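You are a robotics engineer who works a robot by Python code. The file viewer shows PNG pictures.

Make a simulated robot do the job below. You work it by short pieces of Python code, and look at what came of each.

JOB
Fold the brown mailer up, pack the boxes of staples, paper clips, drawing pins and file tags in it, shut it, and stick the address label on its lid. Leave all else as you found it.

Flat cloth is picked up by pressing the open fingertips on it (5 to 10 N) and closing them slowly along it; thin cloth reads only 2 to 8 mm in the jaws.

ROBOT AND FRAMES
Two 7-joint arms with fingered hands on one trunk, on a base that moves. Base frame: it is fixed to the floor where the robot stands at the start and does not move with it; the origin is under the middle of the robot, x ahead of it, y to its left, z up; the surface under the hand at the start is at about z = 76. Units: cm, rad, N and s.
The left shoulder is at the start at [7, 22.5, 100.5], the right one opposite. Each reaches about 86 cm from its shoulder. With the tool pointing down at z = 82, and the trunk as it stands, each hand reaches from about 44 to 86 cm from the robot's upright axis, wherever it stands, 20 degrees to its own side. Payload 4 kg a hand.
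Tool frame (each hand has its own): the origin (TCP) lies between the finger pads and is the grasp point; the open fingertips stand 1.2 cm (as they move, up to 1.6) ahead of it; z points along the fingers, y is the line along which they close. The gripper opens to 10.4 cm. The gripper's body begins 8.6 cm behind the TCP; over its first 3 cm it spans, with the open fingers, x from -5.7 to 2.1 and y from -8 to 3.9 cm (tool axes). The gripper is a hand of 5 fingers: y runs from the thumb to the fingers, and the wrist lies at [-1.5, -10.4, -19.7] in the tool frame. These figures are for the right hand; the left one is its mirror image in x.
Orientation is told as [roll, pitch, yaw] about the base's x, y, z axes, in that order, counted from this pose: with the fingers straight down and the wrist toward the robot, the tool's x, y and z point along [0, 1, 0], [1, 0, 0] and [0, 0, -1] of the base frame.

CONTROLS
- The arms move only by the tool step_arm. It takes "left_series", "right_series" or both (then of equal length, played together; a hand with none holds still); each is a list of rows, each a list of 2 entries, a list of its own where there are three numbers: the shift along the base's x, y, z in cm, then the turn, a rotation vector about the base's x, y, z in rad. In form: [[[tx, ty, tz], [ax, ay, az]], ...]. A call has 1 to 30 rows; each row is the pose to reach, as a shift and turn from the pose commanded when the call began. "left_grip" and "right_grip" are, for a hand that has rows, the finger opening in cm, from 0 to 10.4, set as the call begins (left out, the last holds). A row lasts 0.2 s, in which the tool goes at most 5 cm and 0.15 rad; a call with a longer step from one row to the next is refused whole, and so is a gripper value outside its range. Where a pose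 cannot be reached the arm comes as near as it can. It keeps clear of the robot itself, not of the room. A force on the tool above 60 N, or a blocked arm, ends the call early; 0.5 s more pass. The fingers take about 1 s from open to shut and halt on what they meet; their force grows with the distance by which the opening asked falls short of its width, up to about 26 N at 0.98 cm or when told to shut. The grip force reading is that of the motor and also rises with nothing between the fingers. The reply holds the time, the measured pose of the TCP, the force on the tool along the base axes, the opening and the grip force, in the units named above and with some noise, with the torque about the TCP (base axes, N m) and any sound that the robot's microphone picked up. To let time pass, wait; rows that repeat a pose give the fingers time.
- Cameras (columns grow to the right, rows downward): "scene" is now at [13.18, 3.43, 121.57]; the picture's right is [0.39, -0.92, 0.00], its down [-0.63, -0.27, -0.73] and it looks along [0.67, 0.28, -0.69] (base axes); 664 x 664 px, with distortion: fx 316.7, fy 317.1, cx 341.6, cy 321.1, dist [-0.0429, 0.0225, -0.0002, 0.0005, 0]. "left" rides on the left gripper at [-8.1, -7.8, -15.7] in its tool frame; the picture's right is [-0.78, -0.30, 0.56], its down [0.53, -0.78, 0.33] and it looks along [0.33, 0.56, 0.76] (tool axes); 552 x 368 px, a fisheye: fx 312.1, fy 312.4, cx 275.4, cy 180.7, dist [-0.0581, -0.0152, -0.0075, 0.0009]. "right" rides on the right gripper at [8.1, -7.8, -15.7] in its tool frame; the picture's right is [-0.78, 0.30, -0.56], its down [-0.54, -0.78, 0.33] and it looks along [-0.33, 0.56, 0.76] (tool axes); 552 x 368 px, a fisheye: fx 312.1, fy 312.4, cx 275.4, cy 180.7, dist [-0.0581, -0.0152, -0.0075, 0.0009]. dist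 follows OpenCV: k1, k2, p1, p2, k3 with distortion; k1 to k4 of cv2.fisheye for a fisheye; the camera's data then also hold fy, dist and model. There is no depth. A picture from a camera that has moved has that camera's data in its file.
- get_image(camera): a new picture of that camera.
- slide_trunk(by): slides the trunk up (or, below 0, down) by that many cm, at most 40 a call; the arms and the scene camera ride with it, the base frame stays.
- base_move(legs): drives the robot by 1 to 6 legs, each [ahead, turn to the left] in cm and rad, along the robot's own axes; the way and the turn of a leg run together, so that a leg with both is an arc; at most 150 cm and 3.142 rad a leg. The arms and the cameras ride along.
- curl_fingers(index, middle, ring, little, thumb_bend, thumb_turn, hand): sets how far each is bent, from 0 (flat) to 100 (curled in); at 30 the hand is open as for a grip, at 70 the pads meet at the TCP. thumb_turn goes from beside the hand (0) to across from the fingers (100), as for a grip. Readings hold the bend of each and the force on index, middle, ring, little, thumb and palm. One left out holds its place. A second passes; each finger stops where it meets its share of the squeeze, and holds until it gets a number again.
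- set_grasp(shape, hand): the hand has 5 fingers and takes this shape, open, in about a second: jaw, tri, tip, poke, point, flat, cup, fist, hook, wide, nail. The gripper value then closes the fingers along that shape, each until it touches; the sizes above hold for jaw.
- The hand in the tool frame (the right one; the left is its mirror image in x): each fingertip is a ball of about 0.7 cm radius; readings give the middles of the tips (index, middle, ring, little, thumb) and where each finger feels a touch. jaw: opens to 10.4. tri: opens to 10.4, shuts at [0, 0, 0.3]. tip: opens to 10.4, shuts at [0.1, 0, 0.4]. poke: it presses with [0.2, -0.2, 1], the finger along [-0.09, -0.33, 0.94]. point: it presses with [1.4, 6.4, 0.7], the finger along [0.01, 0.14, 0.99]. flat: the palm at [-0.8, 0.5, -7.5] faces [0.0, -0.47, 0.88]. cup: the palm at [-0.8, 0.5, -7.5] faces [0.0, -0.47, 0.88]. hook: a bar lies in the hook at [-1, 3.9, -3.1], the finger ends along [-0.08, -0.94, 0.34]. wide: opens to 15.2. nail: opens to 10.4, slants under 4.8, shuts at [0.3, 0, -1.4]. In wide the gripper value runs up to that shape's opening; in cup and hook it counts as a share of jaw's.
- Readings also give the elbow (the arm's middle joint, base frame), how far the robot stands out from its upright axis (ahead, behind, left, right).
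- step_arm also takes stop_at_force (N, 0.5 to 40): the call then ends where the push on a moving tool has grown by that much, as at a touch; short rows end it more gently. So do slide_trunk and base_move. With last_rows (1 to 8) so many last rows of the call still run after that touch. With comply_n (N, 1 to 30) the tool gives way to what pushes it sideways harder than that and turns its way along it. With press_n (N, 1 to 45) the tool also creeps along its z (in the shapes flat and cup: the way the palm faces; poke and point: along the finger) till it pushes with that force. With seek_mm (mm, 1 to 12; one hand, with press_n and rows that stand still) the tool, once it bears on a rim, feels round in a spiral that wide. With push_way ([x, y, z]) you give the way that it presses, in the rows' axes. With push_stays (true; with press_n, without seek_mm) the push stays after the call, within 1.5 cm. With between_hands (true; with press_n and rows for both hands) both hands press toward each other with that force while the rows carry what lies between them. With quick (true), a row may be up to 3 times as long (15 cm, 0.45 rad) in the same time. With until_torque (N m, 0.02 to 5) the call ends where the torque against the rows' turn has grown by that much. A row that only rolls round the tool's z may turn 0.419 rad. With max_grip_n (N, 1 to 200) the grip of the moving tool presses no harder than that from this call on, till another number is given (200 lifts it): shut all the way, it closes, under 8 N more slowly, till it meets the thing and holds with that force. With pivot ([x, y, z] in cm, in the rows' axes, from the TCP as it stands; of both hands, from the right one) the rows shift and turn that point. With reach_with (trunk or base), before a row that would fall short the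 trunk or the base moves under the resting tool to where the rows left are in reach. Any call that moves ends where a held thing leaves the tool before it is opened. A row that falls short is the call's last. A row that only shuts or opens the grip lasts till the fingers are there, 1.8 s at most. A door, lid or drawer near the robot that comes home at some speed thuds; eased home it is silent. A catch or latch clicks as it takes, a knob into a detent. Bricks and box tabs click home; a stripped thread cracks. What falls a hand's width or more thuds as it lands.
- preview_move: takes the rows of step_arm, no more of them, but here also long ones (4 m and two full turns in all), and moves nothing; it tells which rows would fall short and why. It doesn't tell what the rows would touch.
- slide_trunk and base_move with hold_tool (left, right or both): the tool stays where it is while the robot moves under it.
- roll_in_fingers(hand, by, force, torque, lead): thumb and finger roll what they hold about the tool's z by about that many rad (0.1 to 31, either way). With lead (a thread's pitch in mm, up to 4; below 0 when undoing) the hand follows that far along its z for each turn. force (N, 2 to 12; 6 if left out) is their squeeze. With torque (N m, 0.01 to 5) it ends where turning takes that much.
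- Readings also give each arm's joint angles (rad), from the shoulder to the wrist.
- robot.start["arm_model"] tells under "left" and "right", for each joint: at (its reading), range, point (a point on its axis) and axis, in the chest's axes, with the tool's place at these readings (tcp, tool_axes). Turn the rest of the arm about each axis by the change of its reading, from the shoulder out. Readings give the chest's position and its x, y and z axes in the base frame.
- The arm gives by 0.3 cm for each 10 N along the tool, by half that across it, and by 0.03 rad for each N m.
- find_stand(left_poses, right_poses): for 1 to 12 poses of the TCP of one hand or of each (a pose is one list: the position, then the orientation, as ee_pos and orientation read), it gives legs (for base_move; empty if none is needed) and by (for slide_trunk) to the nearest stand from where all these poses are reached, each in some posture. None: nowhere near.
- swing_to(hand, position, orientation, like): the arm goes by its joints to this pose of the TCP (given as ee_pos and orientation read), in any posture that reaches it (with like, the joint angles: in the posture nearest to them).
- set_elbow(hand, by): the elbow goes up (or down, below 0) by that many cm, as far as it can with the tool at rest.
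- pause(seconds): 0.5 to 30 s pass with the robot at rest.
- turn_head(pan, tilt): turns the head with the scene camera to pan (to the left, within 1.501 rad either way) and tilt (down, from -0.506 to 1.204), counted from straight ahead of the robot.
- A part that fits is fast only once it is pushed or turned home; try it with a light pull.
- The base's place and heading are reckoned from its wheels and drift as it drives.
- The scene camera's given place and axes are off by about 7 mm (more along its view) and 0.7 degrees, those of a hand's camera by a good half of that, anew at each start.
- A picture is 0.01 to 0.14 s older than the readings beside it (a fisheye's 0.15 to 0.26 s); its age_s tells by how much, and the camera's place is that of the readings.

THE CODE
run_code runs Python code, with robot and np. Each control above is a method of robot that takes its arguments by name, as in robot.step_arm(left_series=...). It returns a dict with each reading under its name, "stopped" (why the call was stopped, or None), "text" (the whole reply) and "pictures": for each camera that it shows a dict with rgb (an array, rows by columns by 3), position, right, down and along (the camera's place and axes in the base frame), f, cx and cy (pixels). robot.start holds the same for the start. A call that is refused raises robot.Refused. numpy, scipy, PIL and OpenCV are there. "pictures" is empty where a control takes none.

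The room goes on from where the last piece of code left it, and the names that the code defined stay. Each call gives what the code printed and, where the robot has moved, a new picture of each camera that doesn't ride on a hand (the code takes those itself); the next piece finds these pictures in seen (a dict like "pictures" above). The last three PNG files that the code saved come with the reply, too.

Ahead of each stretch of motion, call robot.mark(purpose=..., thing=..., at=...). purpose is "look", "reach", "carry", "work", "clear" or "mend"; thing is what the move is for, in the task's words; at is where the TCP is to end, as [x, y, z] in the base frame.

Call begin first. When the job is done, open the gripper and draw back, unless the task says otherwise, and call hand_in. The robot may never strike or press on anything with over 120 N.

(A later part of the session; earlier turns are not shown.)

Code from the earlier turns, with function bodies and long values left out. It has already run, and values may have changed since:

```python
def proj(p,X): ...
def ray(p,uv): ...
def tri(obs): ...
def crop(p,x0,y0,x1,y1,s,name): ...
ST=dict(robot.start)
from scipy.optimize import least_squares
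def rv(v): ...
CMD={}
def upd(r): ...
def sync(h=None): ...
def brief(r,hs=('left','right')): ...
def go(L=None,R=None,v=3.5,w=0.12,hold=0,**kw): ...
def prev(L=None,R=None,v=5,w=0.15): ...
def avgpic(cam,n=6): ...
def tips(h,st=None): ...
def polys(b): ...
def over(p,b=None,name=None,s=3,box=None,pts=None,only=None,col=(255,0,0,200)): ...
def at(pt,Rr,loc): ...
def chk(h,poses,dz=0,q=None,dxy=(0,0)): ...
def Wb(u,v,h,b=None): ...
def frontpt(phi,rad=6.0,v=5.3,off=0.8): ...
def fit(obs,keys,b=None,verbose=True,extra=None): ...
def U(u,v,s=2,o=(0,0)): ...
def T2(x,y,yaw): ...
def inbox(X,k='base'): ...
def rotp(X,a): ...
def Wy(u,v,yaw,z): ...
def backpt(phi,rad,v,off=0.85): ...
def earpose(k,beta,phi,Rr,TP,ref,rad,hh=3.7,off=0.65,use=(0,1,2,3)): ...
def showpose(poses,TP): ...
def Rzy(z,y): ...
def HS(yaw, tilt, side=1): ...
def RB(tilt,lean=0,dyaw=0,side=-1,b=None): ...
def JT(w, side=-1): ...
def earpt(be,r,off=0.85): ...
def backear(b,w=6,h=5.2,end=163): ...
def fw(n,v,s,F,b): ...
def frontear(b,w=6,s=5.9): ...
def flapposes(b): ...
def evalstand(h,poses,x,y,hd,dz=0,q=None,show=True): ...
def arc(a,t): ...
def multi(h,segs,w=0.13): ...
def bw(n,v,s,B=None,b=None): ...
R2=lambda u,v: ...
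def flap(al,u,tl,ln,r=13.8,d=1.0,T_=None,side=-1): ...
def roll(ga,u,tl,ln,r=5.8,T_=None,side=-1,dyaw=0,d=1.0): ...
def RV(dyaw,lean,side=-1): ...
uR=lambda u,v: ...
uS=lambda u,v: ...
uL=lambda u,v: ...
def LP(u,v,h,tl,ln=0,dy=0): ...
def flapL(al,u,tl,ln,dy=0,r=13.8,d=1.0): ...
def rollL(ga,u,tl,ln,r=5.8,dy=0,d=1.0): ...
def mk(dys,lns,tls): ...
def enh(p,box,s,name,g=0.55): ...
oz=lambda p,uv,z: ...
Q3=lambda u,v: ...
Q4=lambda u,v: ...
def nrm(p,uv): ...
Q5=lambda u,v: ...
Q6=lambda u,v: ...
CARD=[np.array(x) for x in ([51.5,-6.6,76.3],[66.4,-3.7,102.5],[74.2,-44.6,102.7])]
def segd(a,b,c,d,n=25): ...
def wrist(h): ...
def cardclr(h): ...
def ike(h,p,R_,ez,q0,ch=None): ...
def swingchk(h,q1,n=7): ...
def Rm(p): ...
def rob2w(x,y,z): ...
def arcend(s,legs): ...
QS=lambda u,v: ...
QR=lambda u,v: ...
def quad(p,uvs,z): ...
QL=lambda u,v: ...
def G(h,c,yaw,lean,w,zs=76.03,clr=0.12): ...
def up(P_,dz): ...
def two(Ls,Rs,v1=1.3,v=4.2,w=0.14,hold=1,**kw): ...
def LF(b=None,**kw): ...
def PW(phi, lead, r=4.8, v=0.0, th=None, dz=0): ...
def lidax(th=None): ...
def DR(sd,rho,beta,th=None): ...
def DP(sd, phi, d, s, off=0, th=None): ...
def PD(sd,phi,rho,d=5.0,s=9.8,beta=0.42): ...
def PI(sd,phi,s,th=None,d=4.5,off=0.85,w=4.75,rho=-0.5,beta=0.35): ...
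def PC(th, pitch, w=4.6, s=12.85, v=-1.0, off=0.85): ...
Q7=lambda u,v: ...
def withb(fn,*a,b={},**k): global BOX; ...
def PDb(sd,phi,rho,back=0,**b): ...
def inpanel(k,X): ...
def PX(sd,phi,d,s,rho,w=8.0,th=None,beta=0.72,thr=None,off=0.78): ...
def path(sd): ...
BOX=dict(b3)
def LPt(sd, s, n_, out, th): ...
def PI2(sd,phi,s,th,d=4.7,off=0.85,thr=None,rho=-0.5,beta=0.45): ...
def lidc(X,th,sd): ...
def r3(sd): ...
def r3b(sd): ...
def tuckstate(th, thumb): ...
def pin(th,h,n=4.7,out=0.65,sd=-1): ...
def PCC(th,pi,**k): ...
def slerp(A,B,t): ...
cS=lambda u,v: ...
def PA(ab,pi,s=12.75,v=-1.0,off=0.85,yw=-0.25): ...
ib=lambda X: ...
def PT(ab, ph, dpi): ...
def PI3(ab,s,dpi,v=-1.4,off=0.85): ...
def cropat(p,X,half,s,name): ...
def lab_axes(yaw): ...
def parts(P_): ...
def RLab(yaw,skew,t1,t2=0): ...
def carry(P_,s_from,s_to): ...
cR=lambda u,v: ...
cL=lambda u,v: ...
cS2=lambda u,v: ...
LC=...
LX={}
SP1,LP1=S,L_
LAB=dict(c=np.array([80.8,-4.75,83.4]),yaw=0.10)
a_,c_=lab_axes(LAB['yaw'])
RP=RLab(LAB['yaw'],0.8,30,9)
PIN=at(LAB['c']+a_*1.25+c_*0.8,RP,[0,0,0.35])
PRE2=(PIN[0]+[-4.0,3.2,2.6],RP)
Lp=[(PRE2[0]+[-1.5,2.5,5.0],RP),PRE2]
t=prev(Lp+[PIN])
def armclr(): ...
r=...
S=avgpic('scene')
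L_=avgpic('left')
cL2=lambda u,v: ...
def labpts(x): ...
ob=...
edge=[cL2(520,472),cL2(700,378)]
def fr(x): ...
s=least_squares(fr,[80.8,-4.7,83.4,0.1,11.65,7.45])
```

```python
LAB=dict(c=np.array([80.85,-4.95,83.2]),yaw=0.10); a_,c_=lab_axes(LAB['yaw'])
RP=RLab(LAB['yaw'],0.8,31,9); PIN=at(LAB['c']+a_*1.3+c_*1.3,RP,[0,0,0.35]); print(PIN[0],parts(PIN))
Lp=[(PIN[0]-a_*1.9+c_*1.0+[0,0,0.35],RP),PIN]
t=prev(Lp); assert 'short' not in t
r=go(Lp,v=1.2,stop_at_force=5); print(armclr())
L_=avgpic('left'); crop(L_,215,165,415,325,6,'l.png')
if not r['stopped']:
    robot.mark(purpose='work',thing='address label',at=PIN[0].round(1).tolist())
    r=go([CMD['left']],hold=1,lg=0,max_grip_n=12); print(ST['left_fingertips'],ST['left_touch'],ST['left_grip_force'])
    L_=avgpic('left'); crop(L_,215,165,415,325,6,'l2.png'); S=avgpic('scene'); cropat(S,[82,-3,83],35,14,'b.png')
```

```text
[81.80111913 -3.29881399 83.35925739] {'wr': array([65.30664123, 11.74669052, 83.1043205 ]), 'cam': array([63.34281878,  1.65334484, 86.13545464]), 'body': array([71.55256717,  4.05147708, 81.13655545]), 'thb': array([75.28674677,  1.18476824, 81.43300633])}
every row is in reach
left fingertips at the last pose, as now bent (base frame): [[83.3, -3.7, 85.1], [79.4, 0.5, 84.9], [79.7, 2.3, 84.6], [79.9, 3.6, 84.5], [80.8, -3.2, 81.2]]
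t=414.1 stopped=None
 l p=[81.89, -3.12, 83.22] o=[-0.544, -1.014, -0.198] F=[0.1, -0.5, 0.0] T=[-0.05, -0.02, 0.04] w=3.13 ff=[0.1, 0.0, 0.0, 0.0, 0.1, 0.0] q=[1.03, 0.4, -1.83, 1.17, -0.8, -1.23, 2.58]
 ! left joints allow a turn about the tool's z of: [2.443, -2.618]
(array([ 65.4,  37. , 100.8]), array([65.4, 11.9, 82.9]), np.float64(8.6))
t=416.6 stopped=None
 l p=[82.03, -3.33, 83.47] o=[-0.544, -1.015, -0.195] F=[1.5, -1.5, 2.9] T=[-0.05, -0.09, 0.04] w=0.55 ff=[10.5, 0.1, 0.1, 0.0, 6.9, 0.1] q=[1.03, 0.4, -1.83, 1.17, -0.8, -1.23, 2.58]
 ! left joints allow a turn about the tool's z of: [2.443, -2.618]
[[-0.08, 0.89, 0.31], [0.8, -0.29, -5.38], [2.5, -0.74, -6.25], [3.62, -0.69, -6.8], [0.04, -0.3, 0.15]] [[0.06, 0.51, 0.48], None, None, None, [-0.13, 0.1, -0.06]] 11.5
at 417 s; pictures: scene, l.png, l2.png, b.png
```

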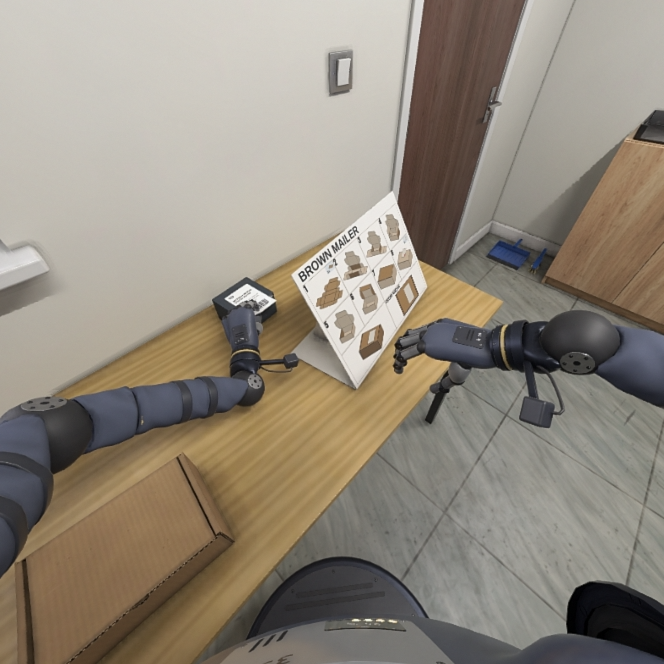

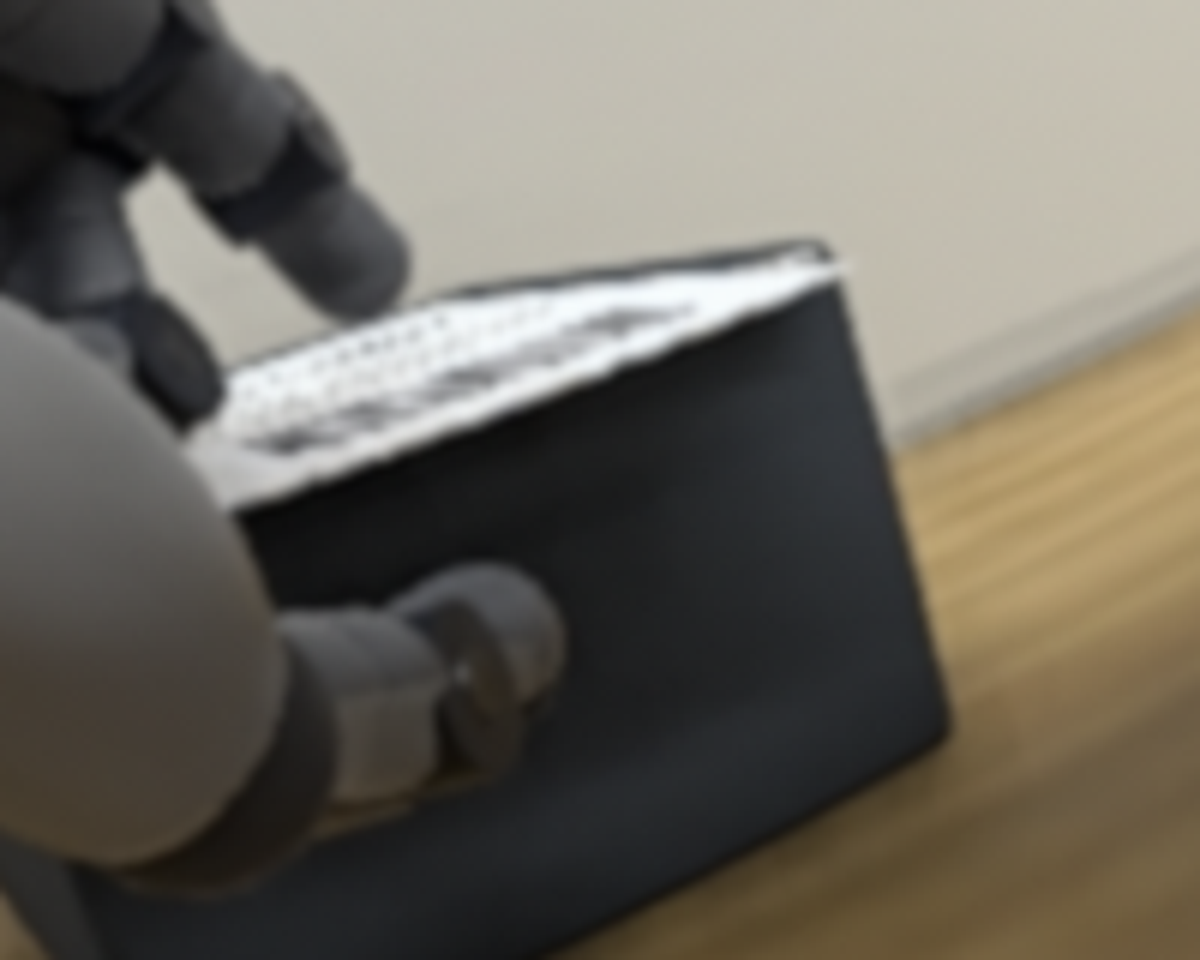

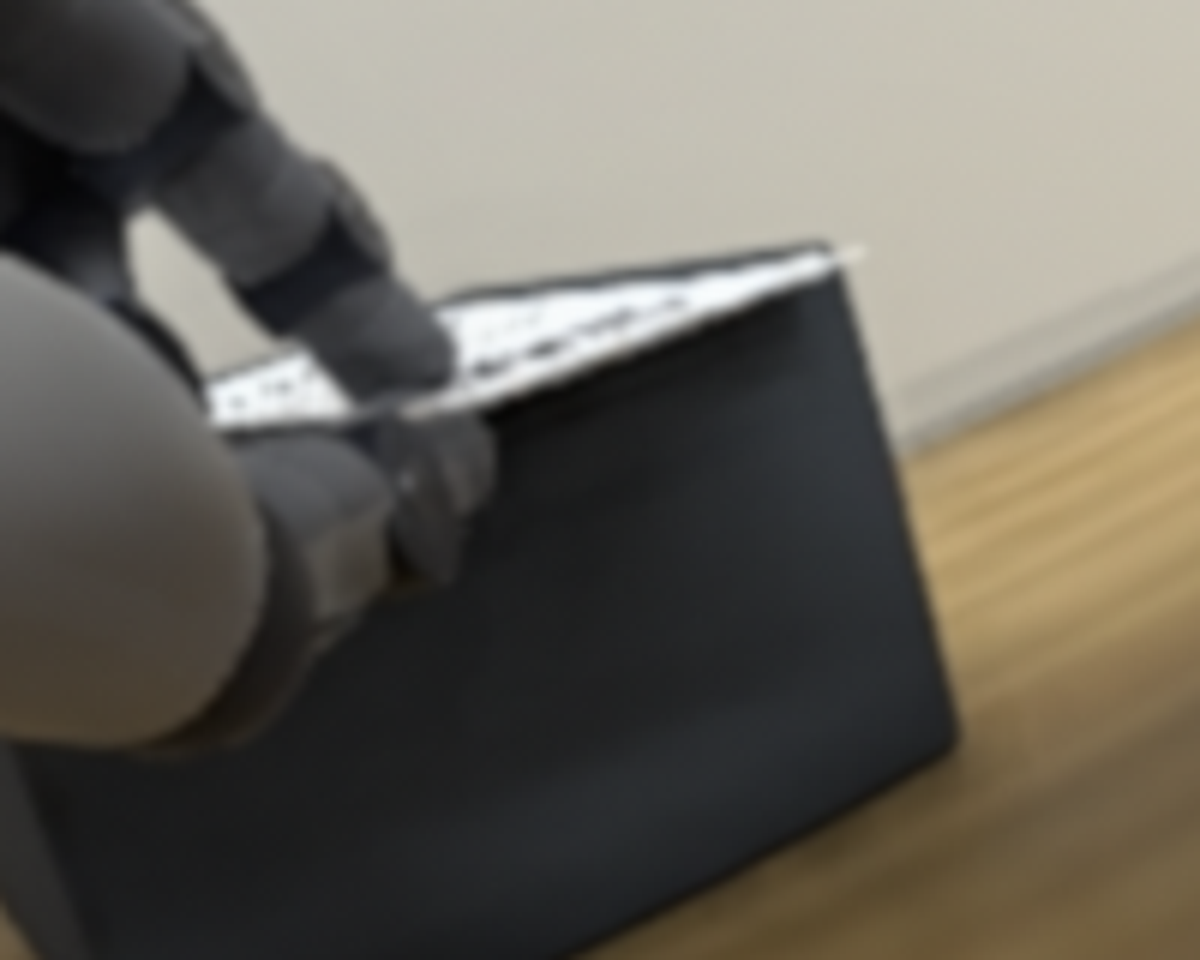

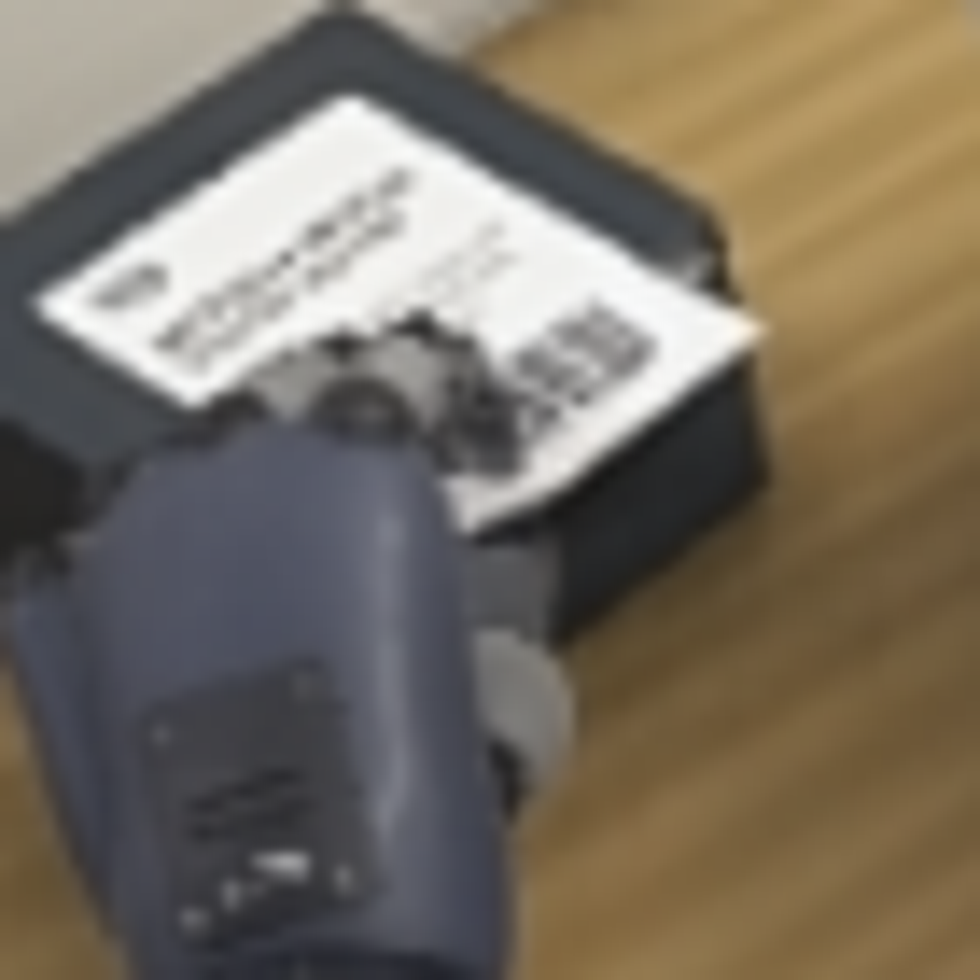

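```python
A=CMD['left']
Lp=[(A[0]+a_*0.15+[0,0,1.2],RP),(A[0]+a_*0.5+[0,0,3.2],RP)]
robot.mark(purpose='work',thing='address label',at=(A[0]+[1,0,7]).round(1).tolist())
r=go(Lp,v=0.6,stop_at_force=8); print(ST['left_fingertips'],ST['left_touch'],ST['left_grip_force'])
L_=avgpic('left'); crop(L_,215,165,415,325,6,'l2.png'); S=avgpic('scene'); cropat(S,[82,-3,83],35,14,'b.png')
```

```text
t=418.2 stopped=stopped in row 6 (left hand): the force on the tool changed by as much as was asked; the commanded pose now lies on the row's line, as far along as the tool got
 l p=[82.14, -3.19, 84.77] o=[-0.544, -1.013, -0.198] F=[-2.7, 1.6, 1.8] T=[-0.03, -0.02, 0.02] w=0.42 ff=[10.0, 0.1, 0.0, 0.1, 10.4, 0.1] q=[1.04, 0.42, -1.81, 1.22, -0.79, -1.22, 2.54]
 ! left joints allow a turn about the tool's z of: [2.443, -2.618]
 ! stopped in row 6 (left hand): the force on the tool changed by as much as was asked; the commanded pose now lies on the row's line, as far along as the tool got
[[-0.16, 0.48, 0.27], [0.79, -0.21, -5.92], [2.5, -0.41, -6.55], [3.7, -0.47, -7.08], [0.02, -0.52, 0.18]] [[-0.17, 0.02, 0.26], None, None, None, [0.13, -0.13, 0.23]] 11.4
at 418 s; pictures: scene, l2.png, b.png
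```

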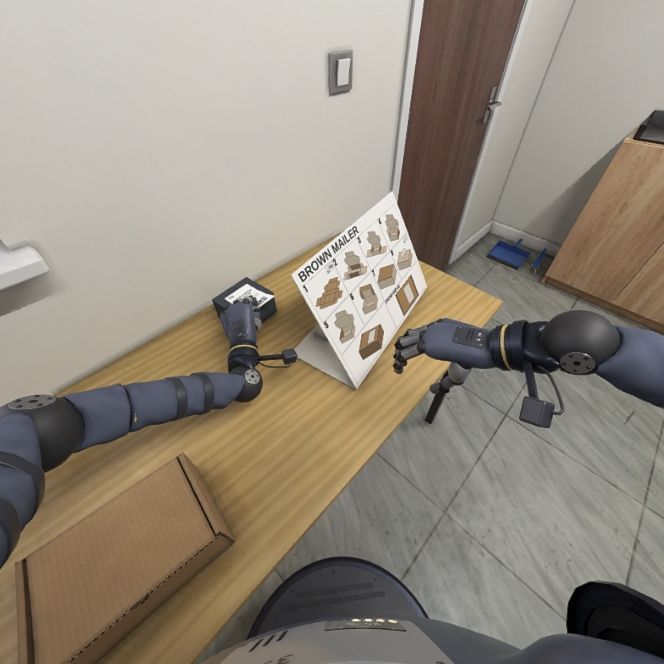

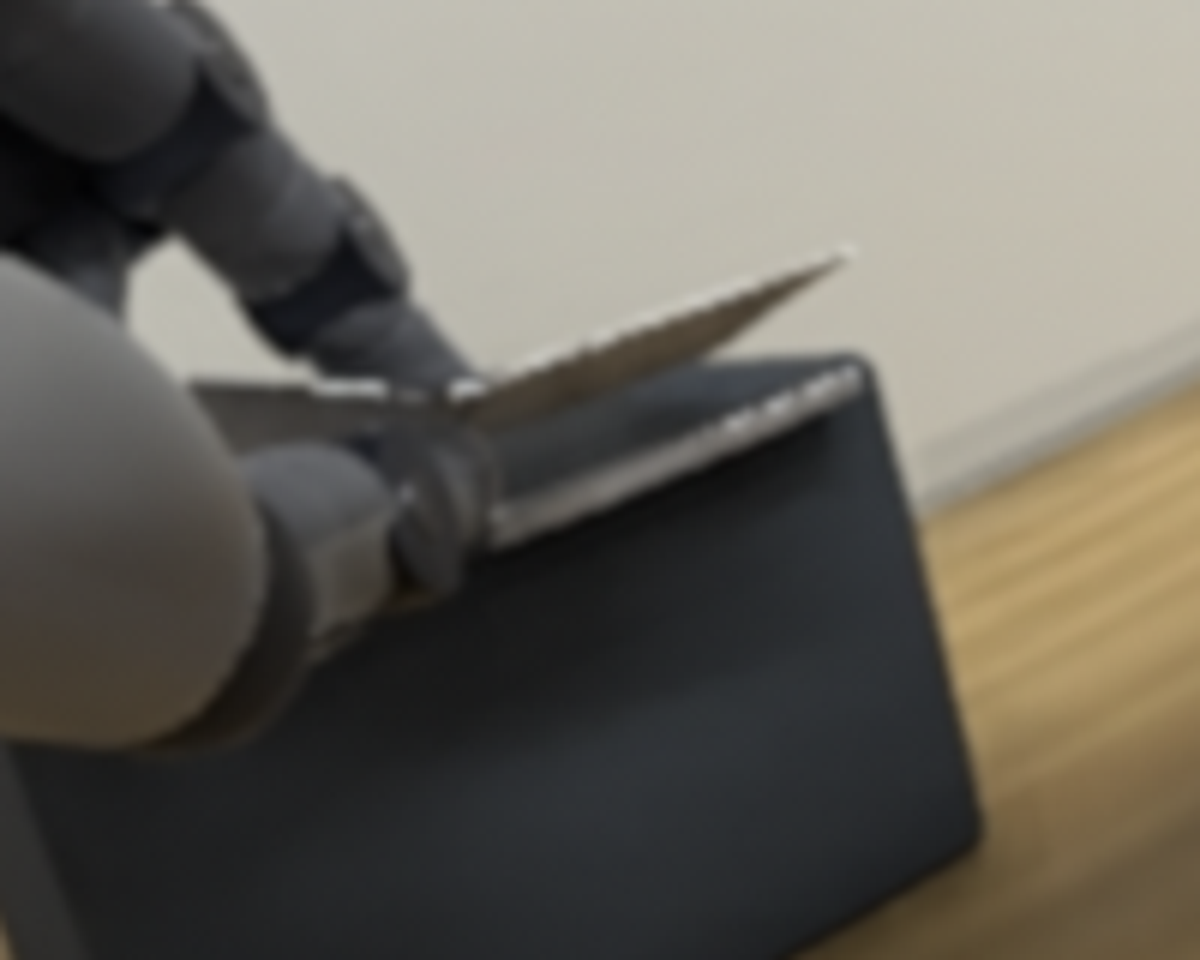

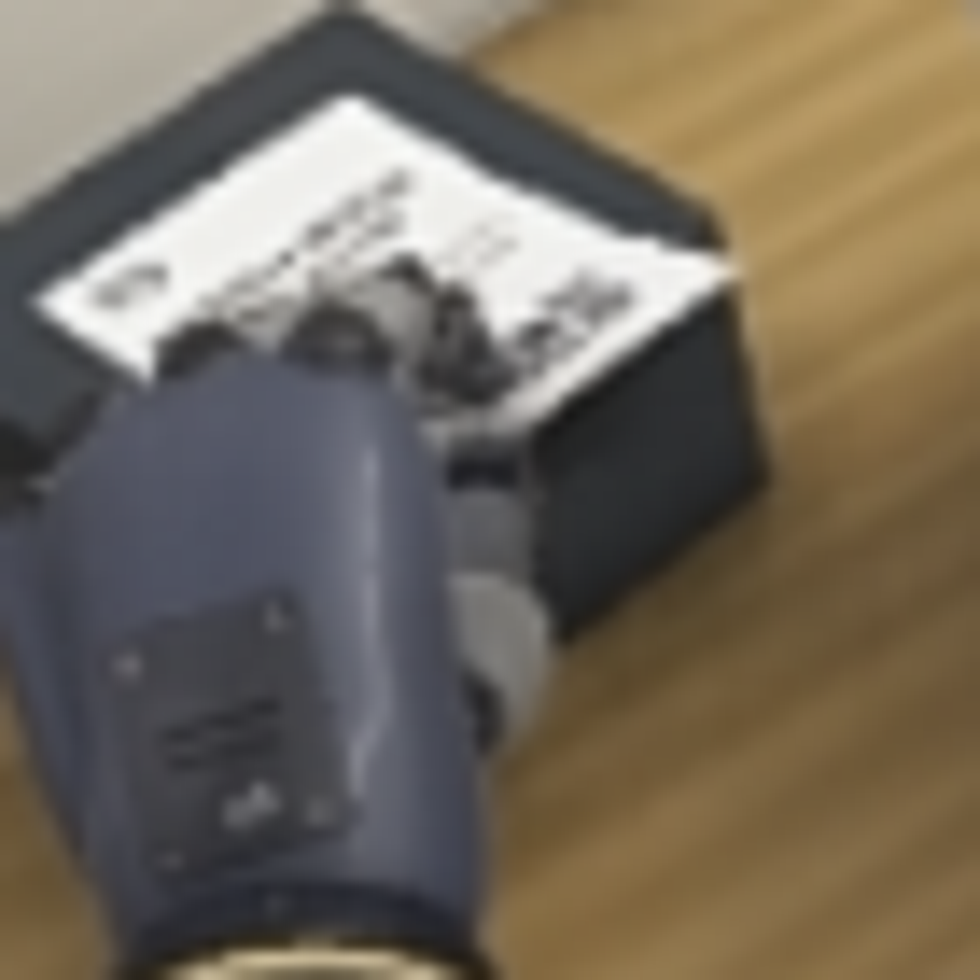

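```python
A=CMD['left']
Lp=[(A[0]-a_*0.08+c_*0.08+[0,0,0.8],RP),(A[0]+a_*0.1+c_*0.08+[0,0,2.2],RP)]
r=go(Lp,v=0.6,stop_at_force=9); print(ST['left_fingertips'],ST['left_touch'],ST['left_grip_force'])
L_=avgpic('left'); crop(L_,215,165,415,325,6,'l2.png'); S=avgpic('scene'); cropat(S,[83,-3,84],35,14,'b.png')
```

```text
t=419.7 stopped=None
 l p=[82.11, -3.2, 86.96] o=[-0.548, -1.007, -0.2] F=[0.2, 1.0, 1.1] T=[0.04, 0.01, 0.0] w=0.37 ff=[8.2, 0.0, 0.0, 0.0, 8.8, 0.0] q=[1.07, 0.46, -1.79, 1.3, -0.77, -1.21, 2.49]
 ! left joints allow a turn about the tool's z of: [2.443, -2.618]
[[-0.15, 0.41, 0.24], [0.79, -0.21, -5.92], [2.5, -0.41, -6.55], [3.7, -0.47, -7.08], [0.04, -0.61, 0.22]] [[-0.1, -0.01, 0.26], None, None, None, [-0.02, -0.17, 0.22]] 12.1
at 420 s; pictures: scene, l2.png, b.png
```

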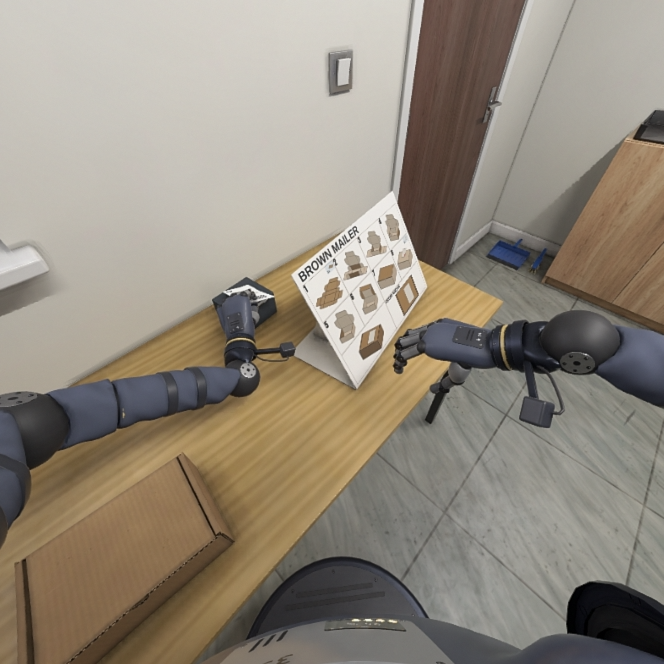

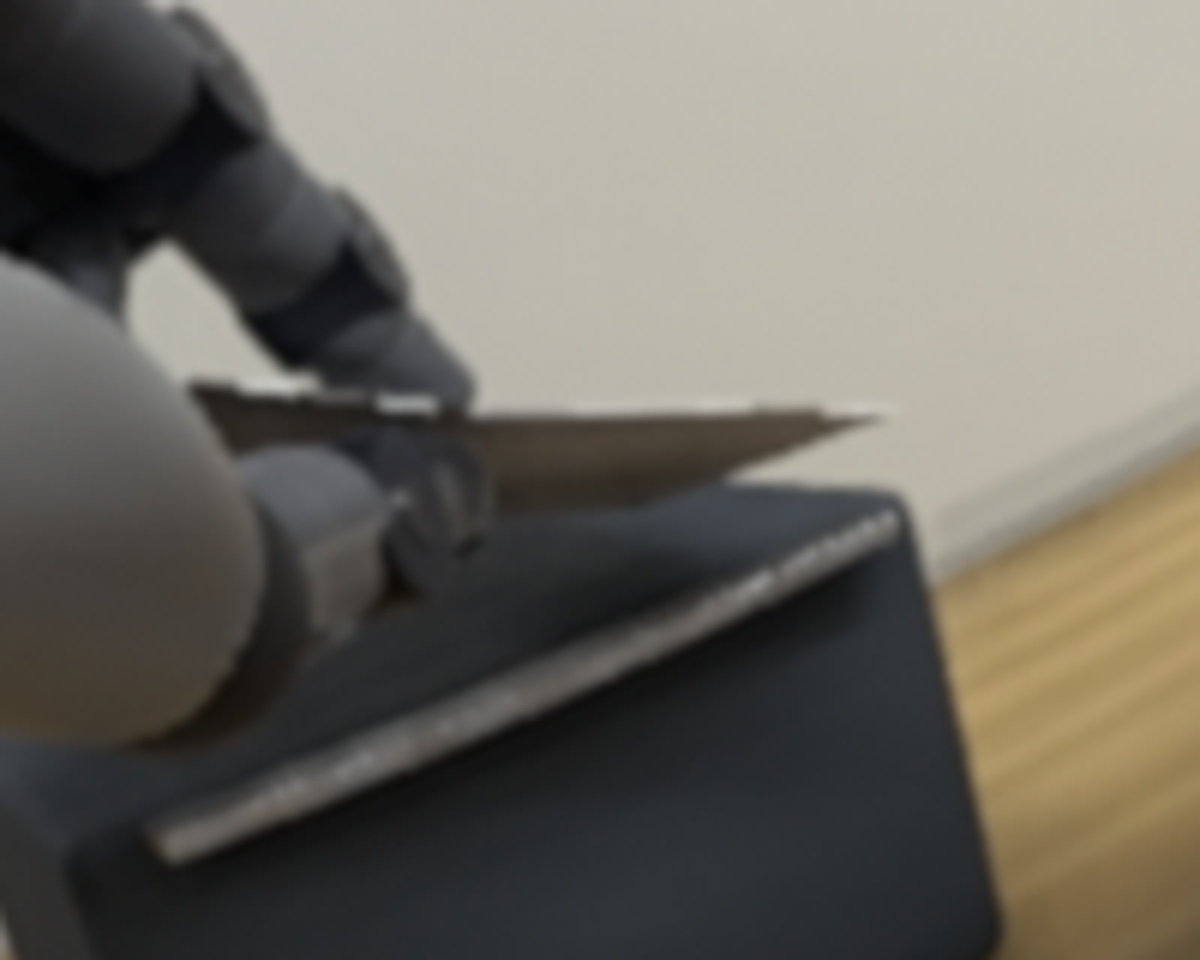

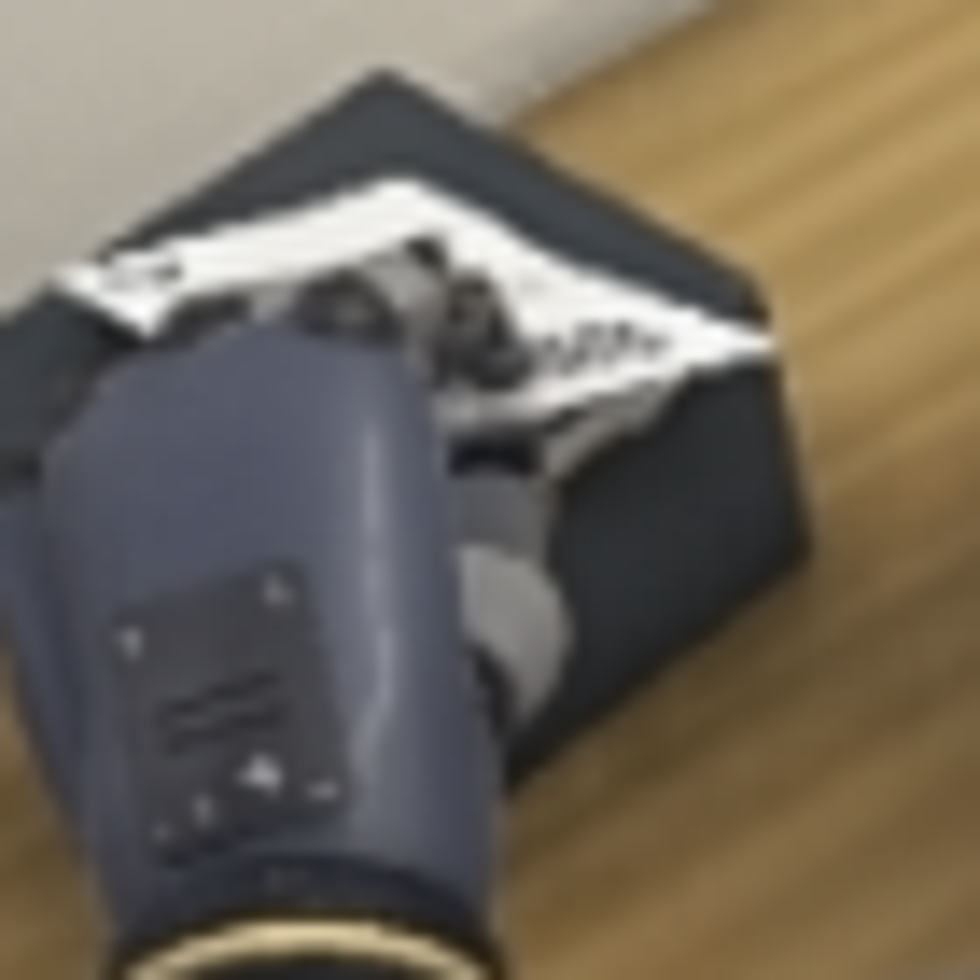

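```python
A=CMD['left']
Lp=[(A[0]+a_*0.3+c_*0.1+[0,0,2.0],RP),(A[0]+a_*0.3+c_*0.8+[0,0,5.0],RP)]
robot.mark(purpose='carry',thing='address label',at=Lp[-1][0].round(1).tolist())
r=go(Lp,v=0.8,stop_at_force=9); print(ST['left_fingertips'],ST['left_touch'],ST['left_grip_force'])
L_=avgpic('left'); crop(L_,215,165,415,325,6,'l2.png'); S=avgpic('scene'); print(cropat(S,[85,-3,88],35,14,'b.png'))
```

```text
t=422.2 stopped=None
 l p=[82.26, -2.25, 91.72] o=[-0.548, -1.007, -0.2] F=[-0.6, 0.1, 0.1] T=[-0.01, 0.01, -0.01] w=0.4 ff=[8.6, 0.0, 0.1, 0.0, 8.9, 0.0] q=[1.15, 0.55, -1.77, 1.47, -0.7, -1.22, 2.39]
 ! left joints allow a turn about the tool's z of: [2.269, -2.793]
[[-0.3, 0.3, 0.22], [0.79, -0.21, -5.92], [2.5, -0.41, -6.55], [3.7, -0.47, -7.08], [0.04, -0.61, 0.22]] [[-0.14, -0.11, 0.23], None, None, None, [-0.14, -0.09, 0.2]] 12.0
(np.int64(211), np.int64(256), np.int64(281), np.int64(326))
at 422 s; pictures: scene, l2.png, b.png
```

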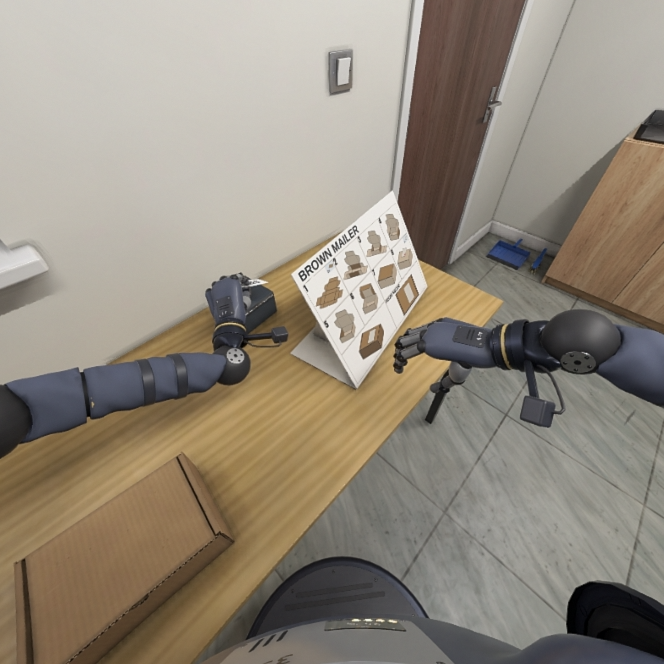

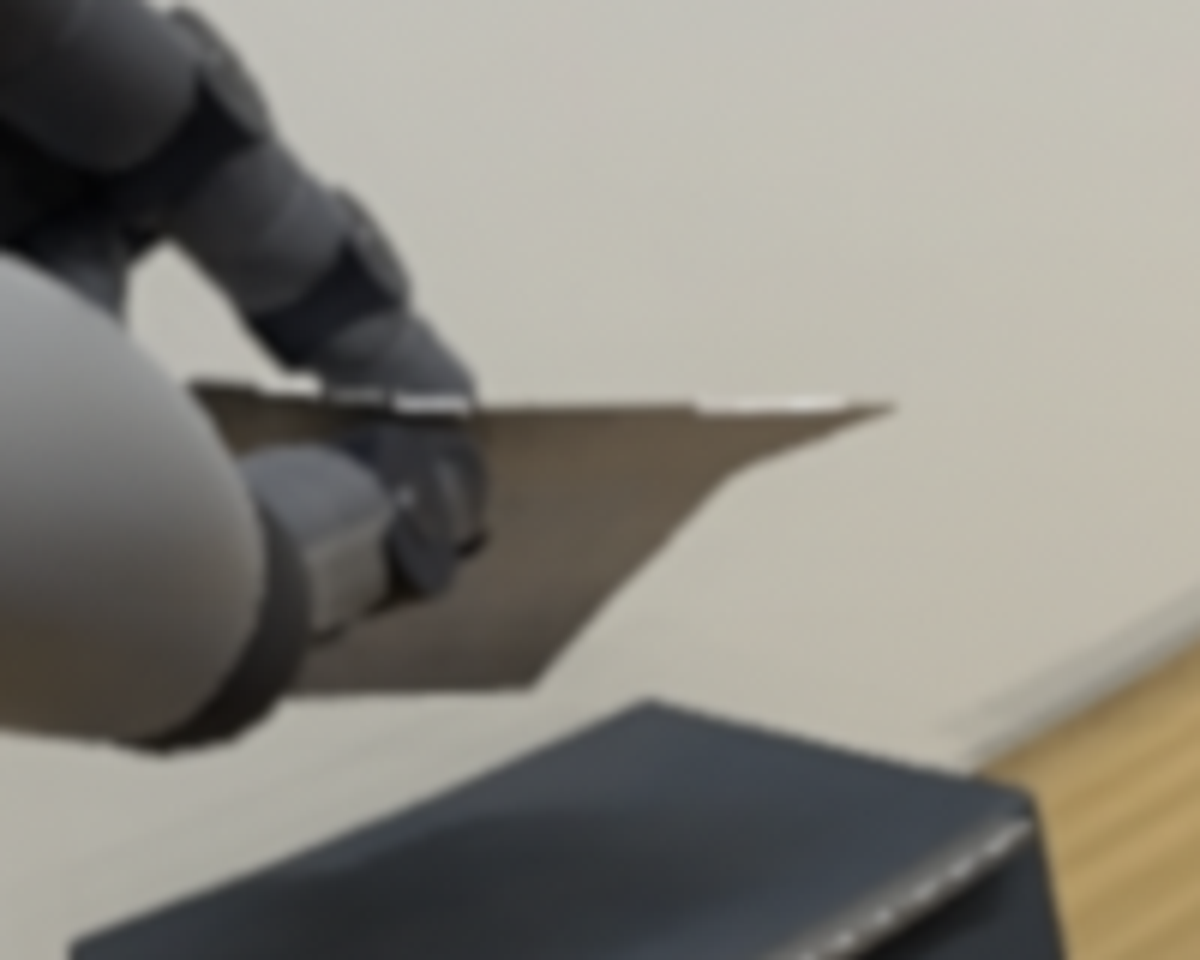

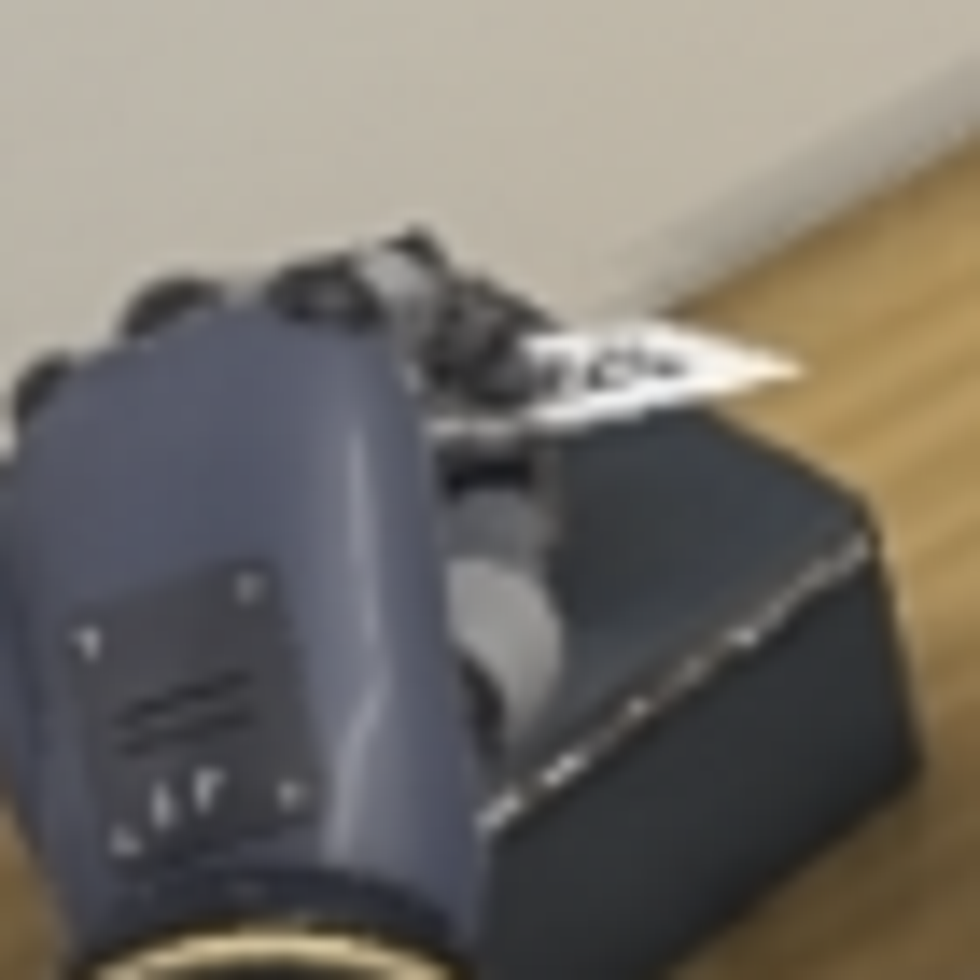

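```python
A=CMD['left']; RT=rv([0,0,-0.25])@RP
Lp=[(A[0]+[-4,3.5,2.8],RP),(np.array([66,9.5,97.5]),RT)]
t=prev(Lp); assert 'short' not in t
for P_ in Lp: d=parts(P_); print({k:v.round(0).tolist() for k,v in d.items()},round(segd(d['cam'],d['cam']+.01,CARD[0],CARD[1]),1))
robot.mark(purpose='carry',thing='address label',at=[50.5,38.5,90])
r=go(Lp,v=3.0); print(armclr())
assert not r['stopped']
r=upd(robot.base_move(legs=[[-15,0.7]])); brief(r); sync('left'); sync('right')
print(ST['robot x, y, heading'],ST['left_elbow'],ST['chest position'])
S=avgpic('scene'); L_=avgpic('left'); R_=avgpic('right')
over(S,dict(BOX,F=90),name='s.png',s=5,box=(185,240,420,480),only=['lid','F']); over(L_,name='l.png',s=2,only=[]); over(R_,name='r.png',s=2,only=[])
```

```text
every row is in reach
left fingertips at the last pose, as now bent (base frame): [[65.9, 9.1, 97.6], [63.9, 14.6, 99.7], [64.8, 16.2, 99.3], [65.5, 17.3, 99.2], [65.8, 9.5, 96.7]]
{'wr': [62.0, 16.0, 95.0], 'cam': [60.0, 6.0, 98.0], 'body': [68.0, 9.0, 93.0], 'thb': [72.0, 6.0, 93.0]} 11.0
{'wr': [54.0, 28.0, 97.0], 'cam': [49.0, 19.0, 100.0], 'body': [58.0, 19.0, 95.0], 'thb': [61.0, 15.0, 96.0]} 27.2
t=424.5 stopped=None
 l p=[65.92, 9.41, 97.32] o=[-0.538, -1.005, -0.456] F=[-0.6, -0.1, -0.3] T=[0.01, 0.01, 0.0] w=0.46 ff=[8.5, 0.1, 0.0, 0.0, 8.2, 0.0] q=[1.14, 0.93, -1.9, 2.26, -0.88, -1.36, 2.21]
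 ! left joints allow a turn about the tool's z of: [2.094, -2.094]
(array([ 69.2,  52.6, 108.1]), array([53.7, 28.1, 97.2]), np.float64(13.1))
t=427.3 stopped=None
 l p=[56.6, 50.83, 97.33] o=[-0.537, -1.005, 0.245] F=[0.0, 0.7, 0.1] T=[0.01, 0.01, -0.01] w=0.46 ff=[8.4, 0.0, 0.1, 0.1, 8.6, 0.0] q=[1.14, 0.93, -1.91, 2.25, -0.89, -1.37, 2.22]
 r p=[45.69, 21.28, 95.34] o=[0.003, -0.283, 0.956] F=[0.7, -0.1, 0.1] T=[0.01, -0.01, -0.01] w=4.92 ff=[0.0, 0.1, 0.1, 0.0, 0.0, 0.0] q=[0.64, 1.35, -0.83, 2.37, 1.34, -0.65, -0.02]
[4.47, 38.11, 0.001] [30.91, 86.05, 108.31] [5.02, 38.11, 117.94]
at 427 s; pictures: scene, s.png, l.png, r.png
```

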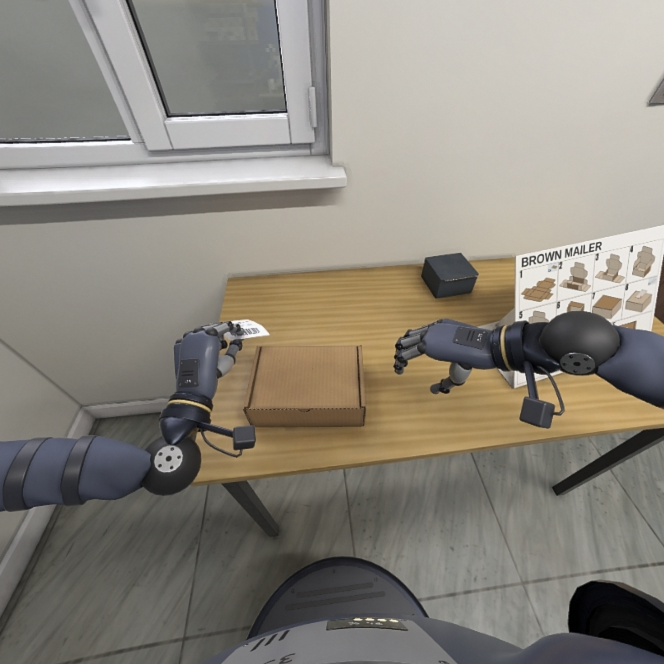

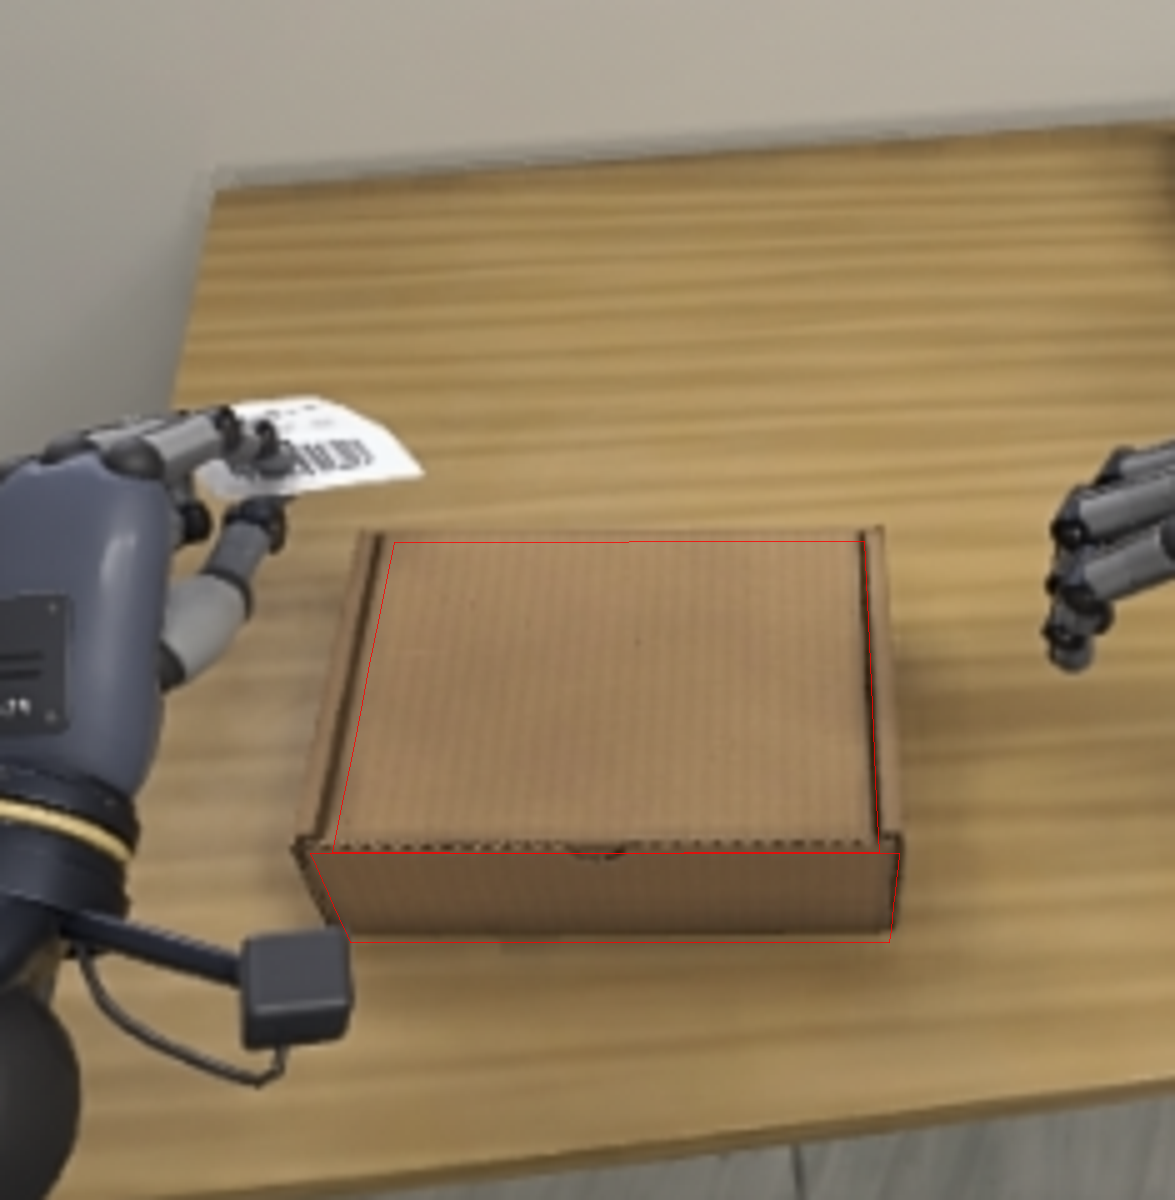

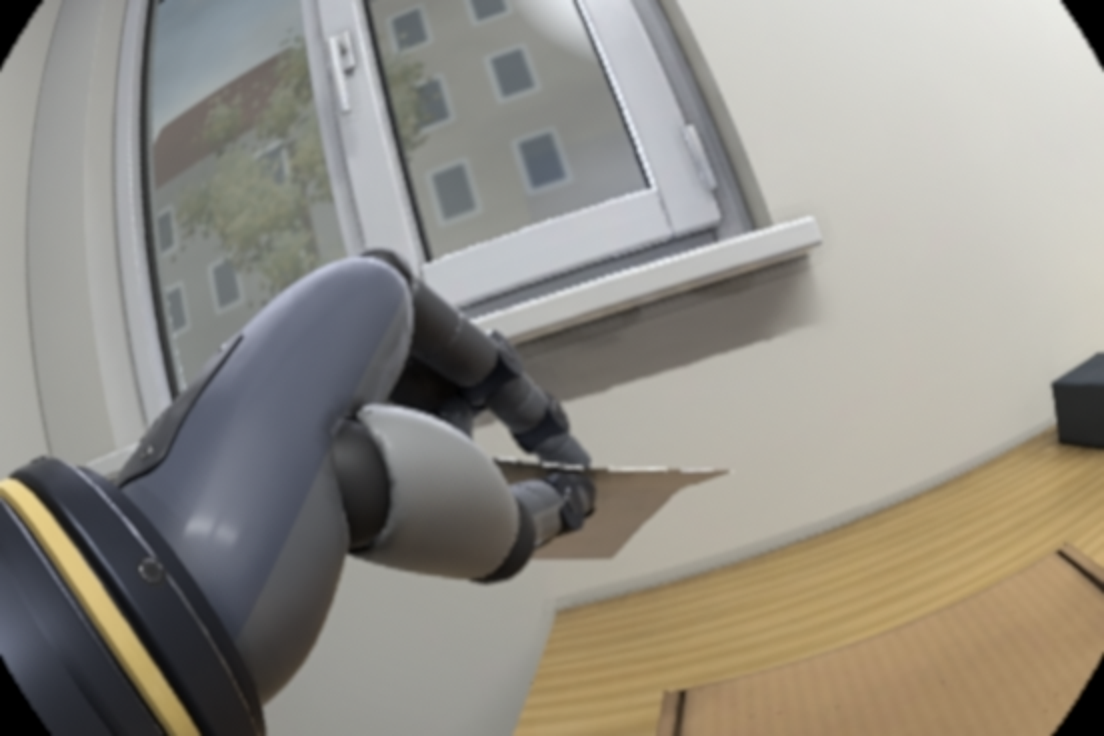

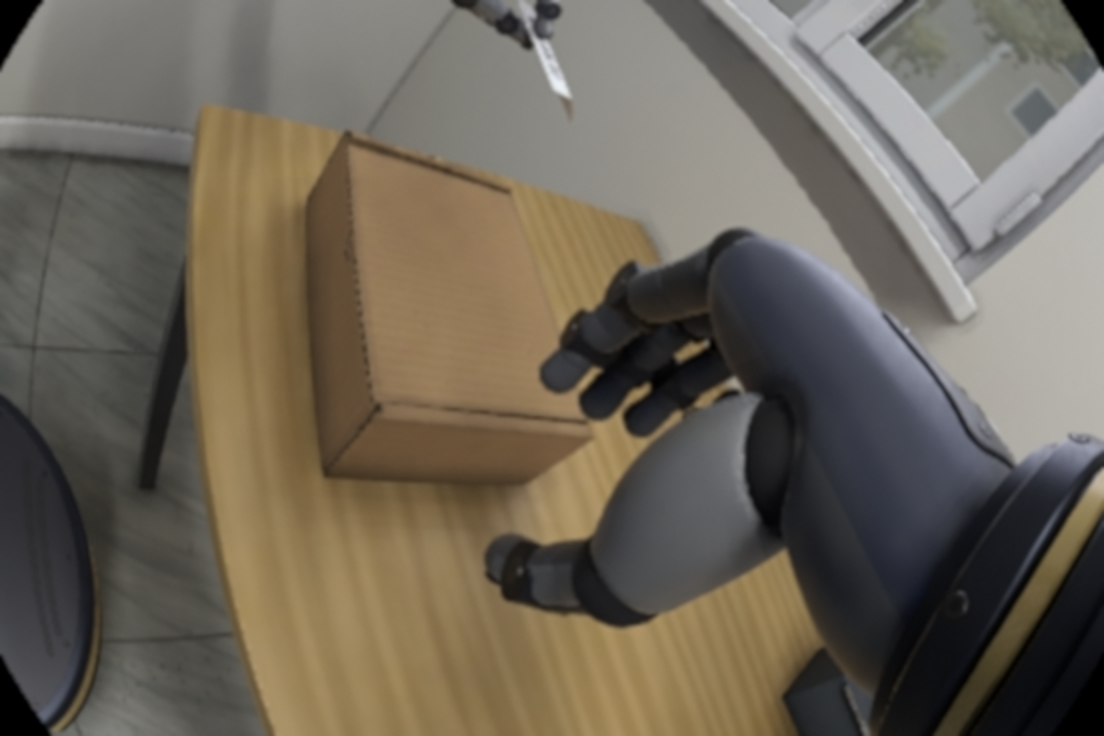

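```python
crop(S,212,308,282,348,16,'s.png'); crop(L_,235,215,385,295,8,'l.png')
cands=[(n,v) for n,v in list(globals().items()) if isinstance(v,dict) and 'rgb' in v and 'position' in v]
ex=CARD[2]-CARD[1]; ey=CARD[0]-CARD[1]; nrm=np.cross(ex,ey); nrm/=np.linalg.norm(nrm)
cc=CARD[1]+ex*0.75+ey*0.82
res=[]
for n,p in cands:
    try:
        d=cc-p['position']
        if d@p['along']<=0: continue
        uv=proj(p,cc); H_,W_=p['rgb'].shape[:2]
        if 30<uv[0]<W_-30 and 30<uv[1]<H_-30:
            A_=abs(np.cross(proj(p,cc+ex/np.linalg.norm(ex))-uv,proj(p,cc+ey/np.linalg.norm(ey))-uv)); res.append((round(float(A_),1),n))
    except Exception as e: pass
print(sorted(res)[::-1][:12])
```

```text
[(42.2, 'RpB'), (19.8, 'R0'), (15.9, 'S2'), (15.9, 'S1'), (13.0, 'Sx'), (12.5, 'SB'), (11.5, 'S'), (11.4, 'SB0'), (8.2, 'SA'), (7.0, 'SP1'), (6.6, 'LpB'), (5.5, 'LpC')]
at 427 s; pictures: s.png, l.png
```

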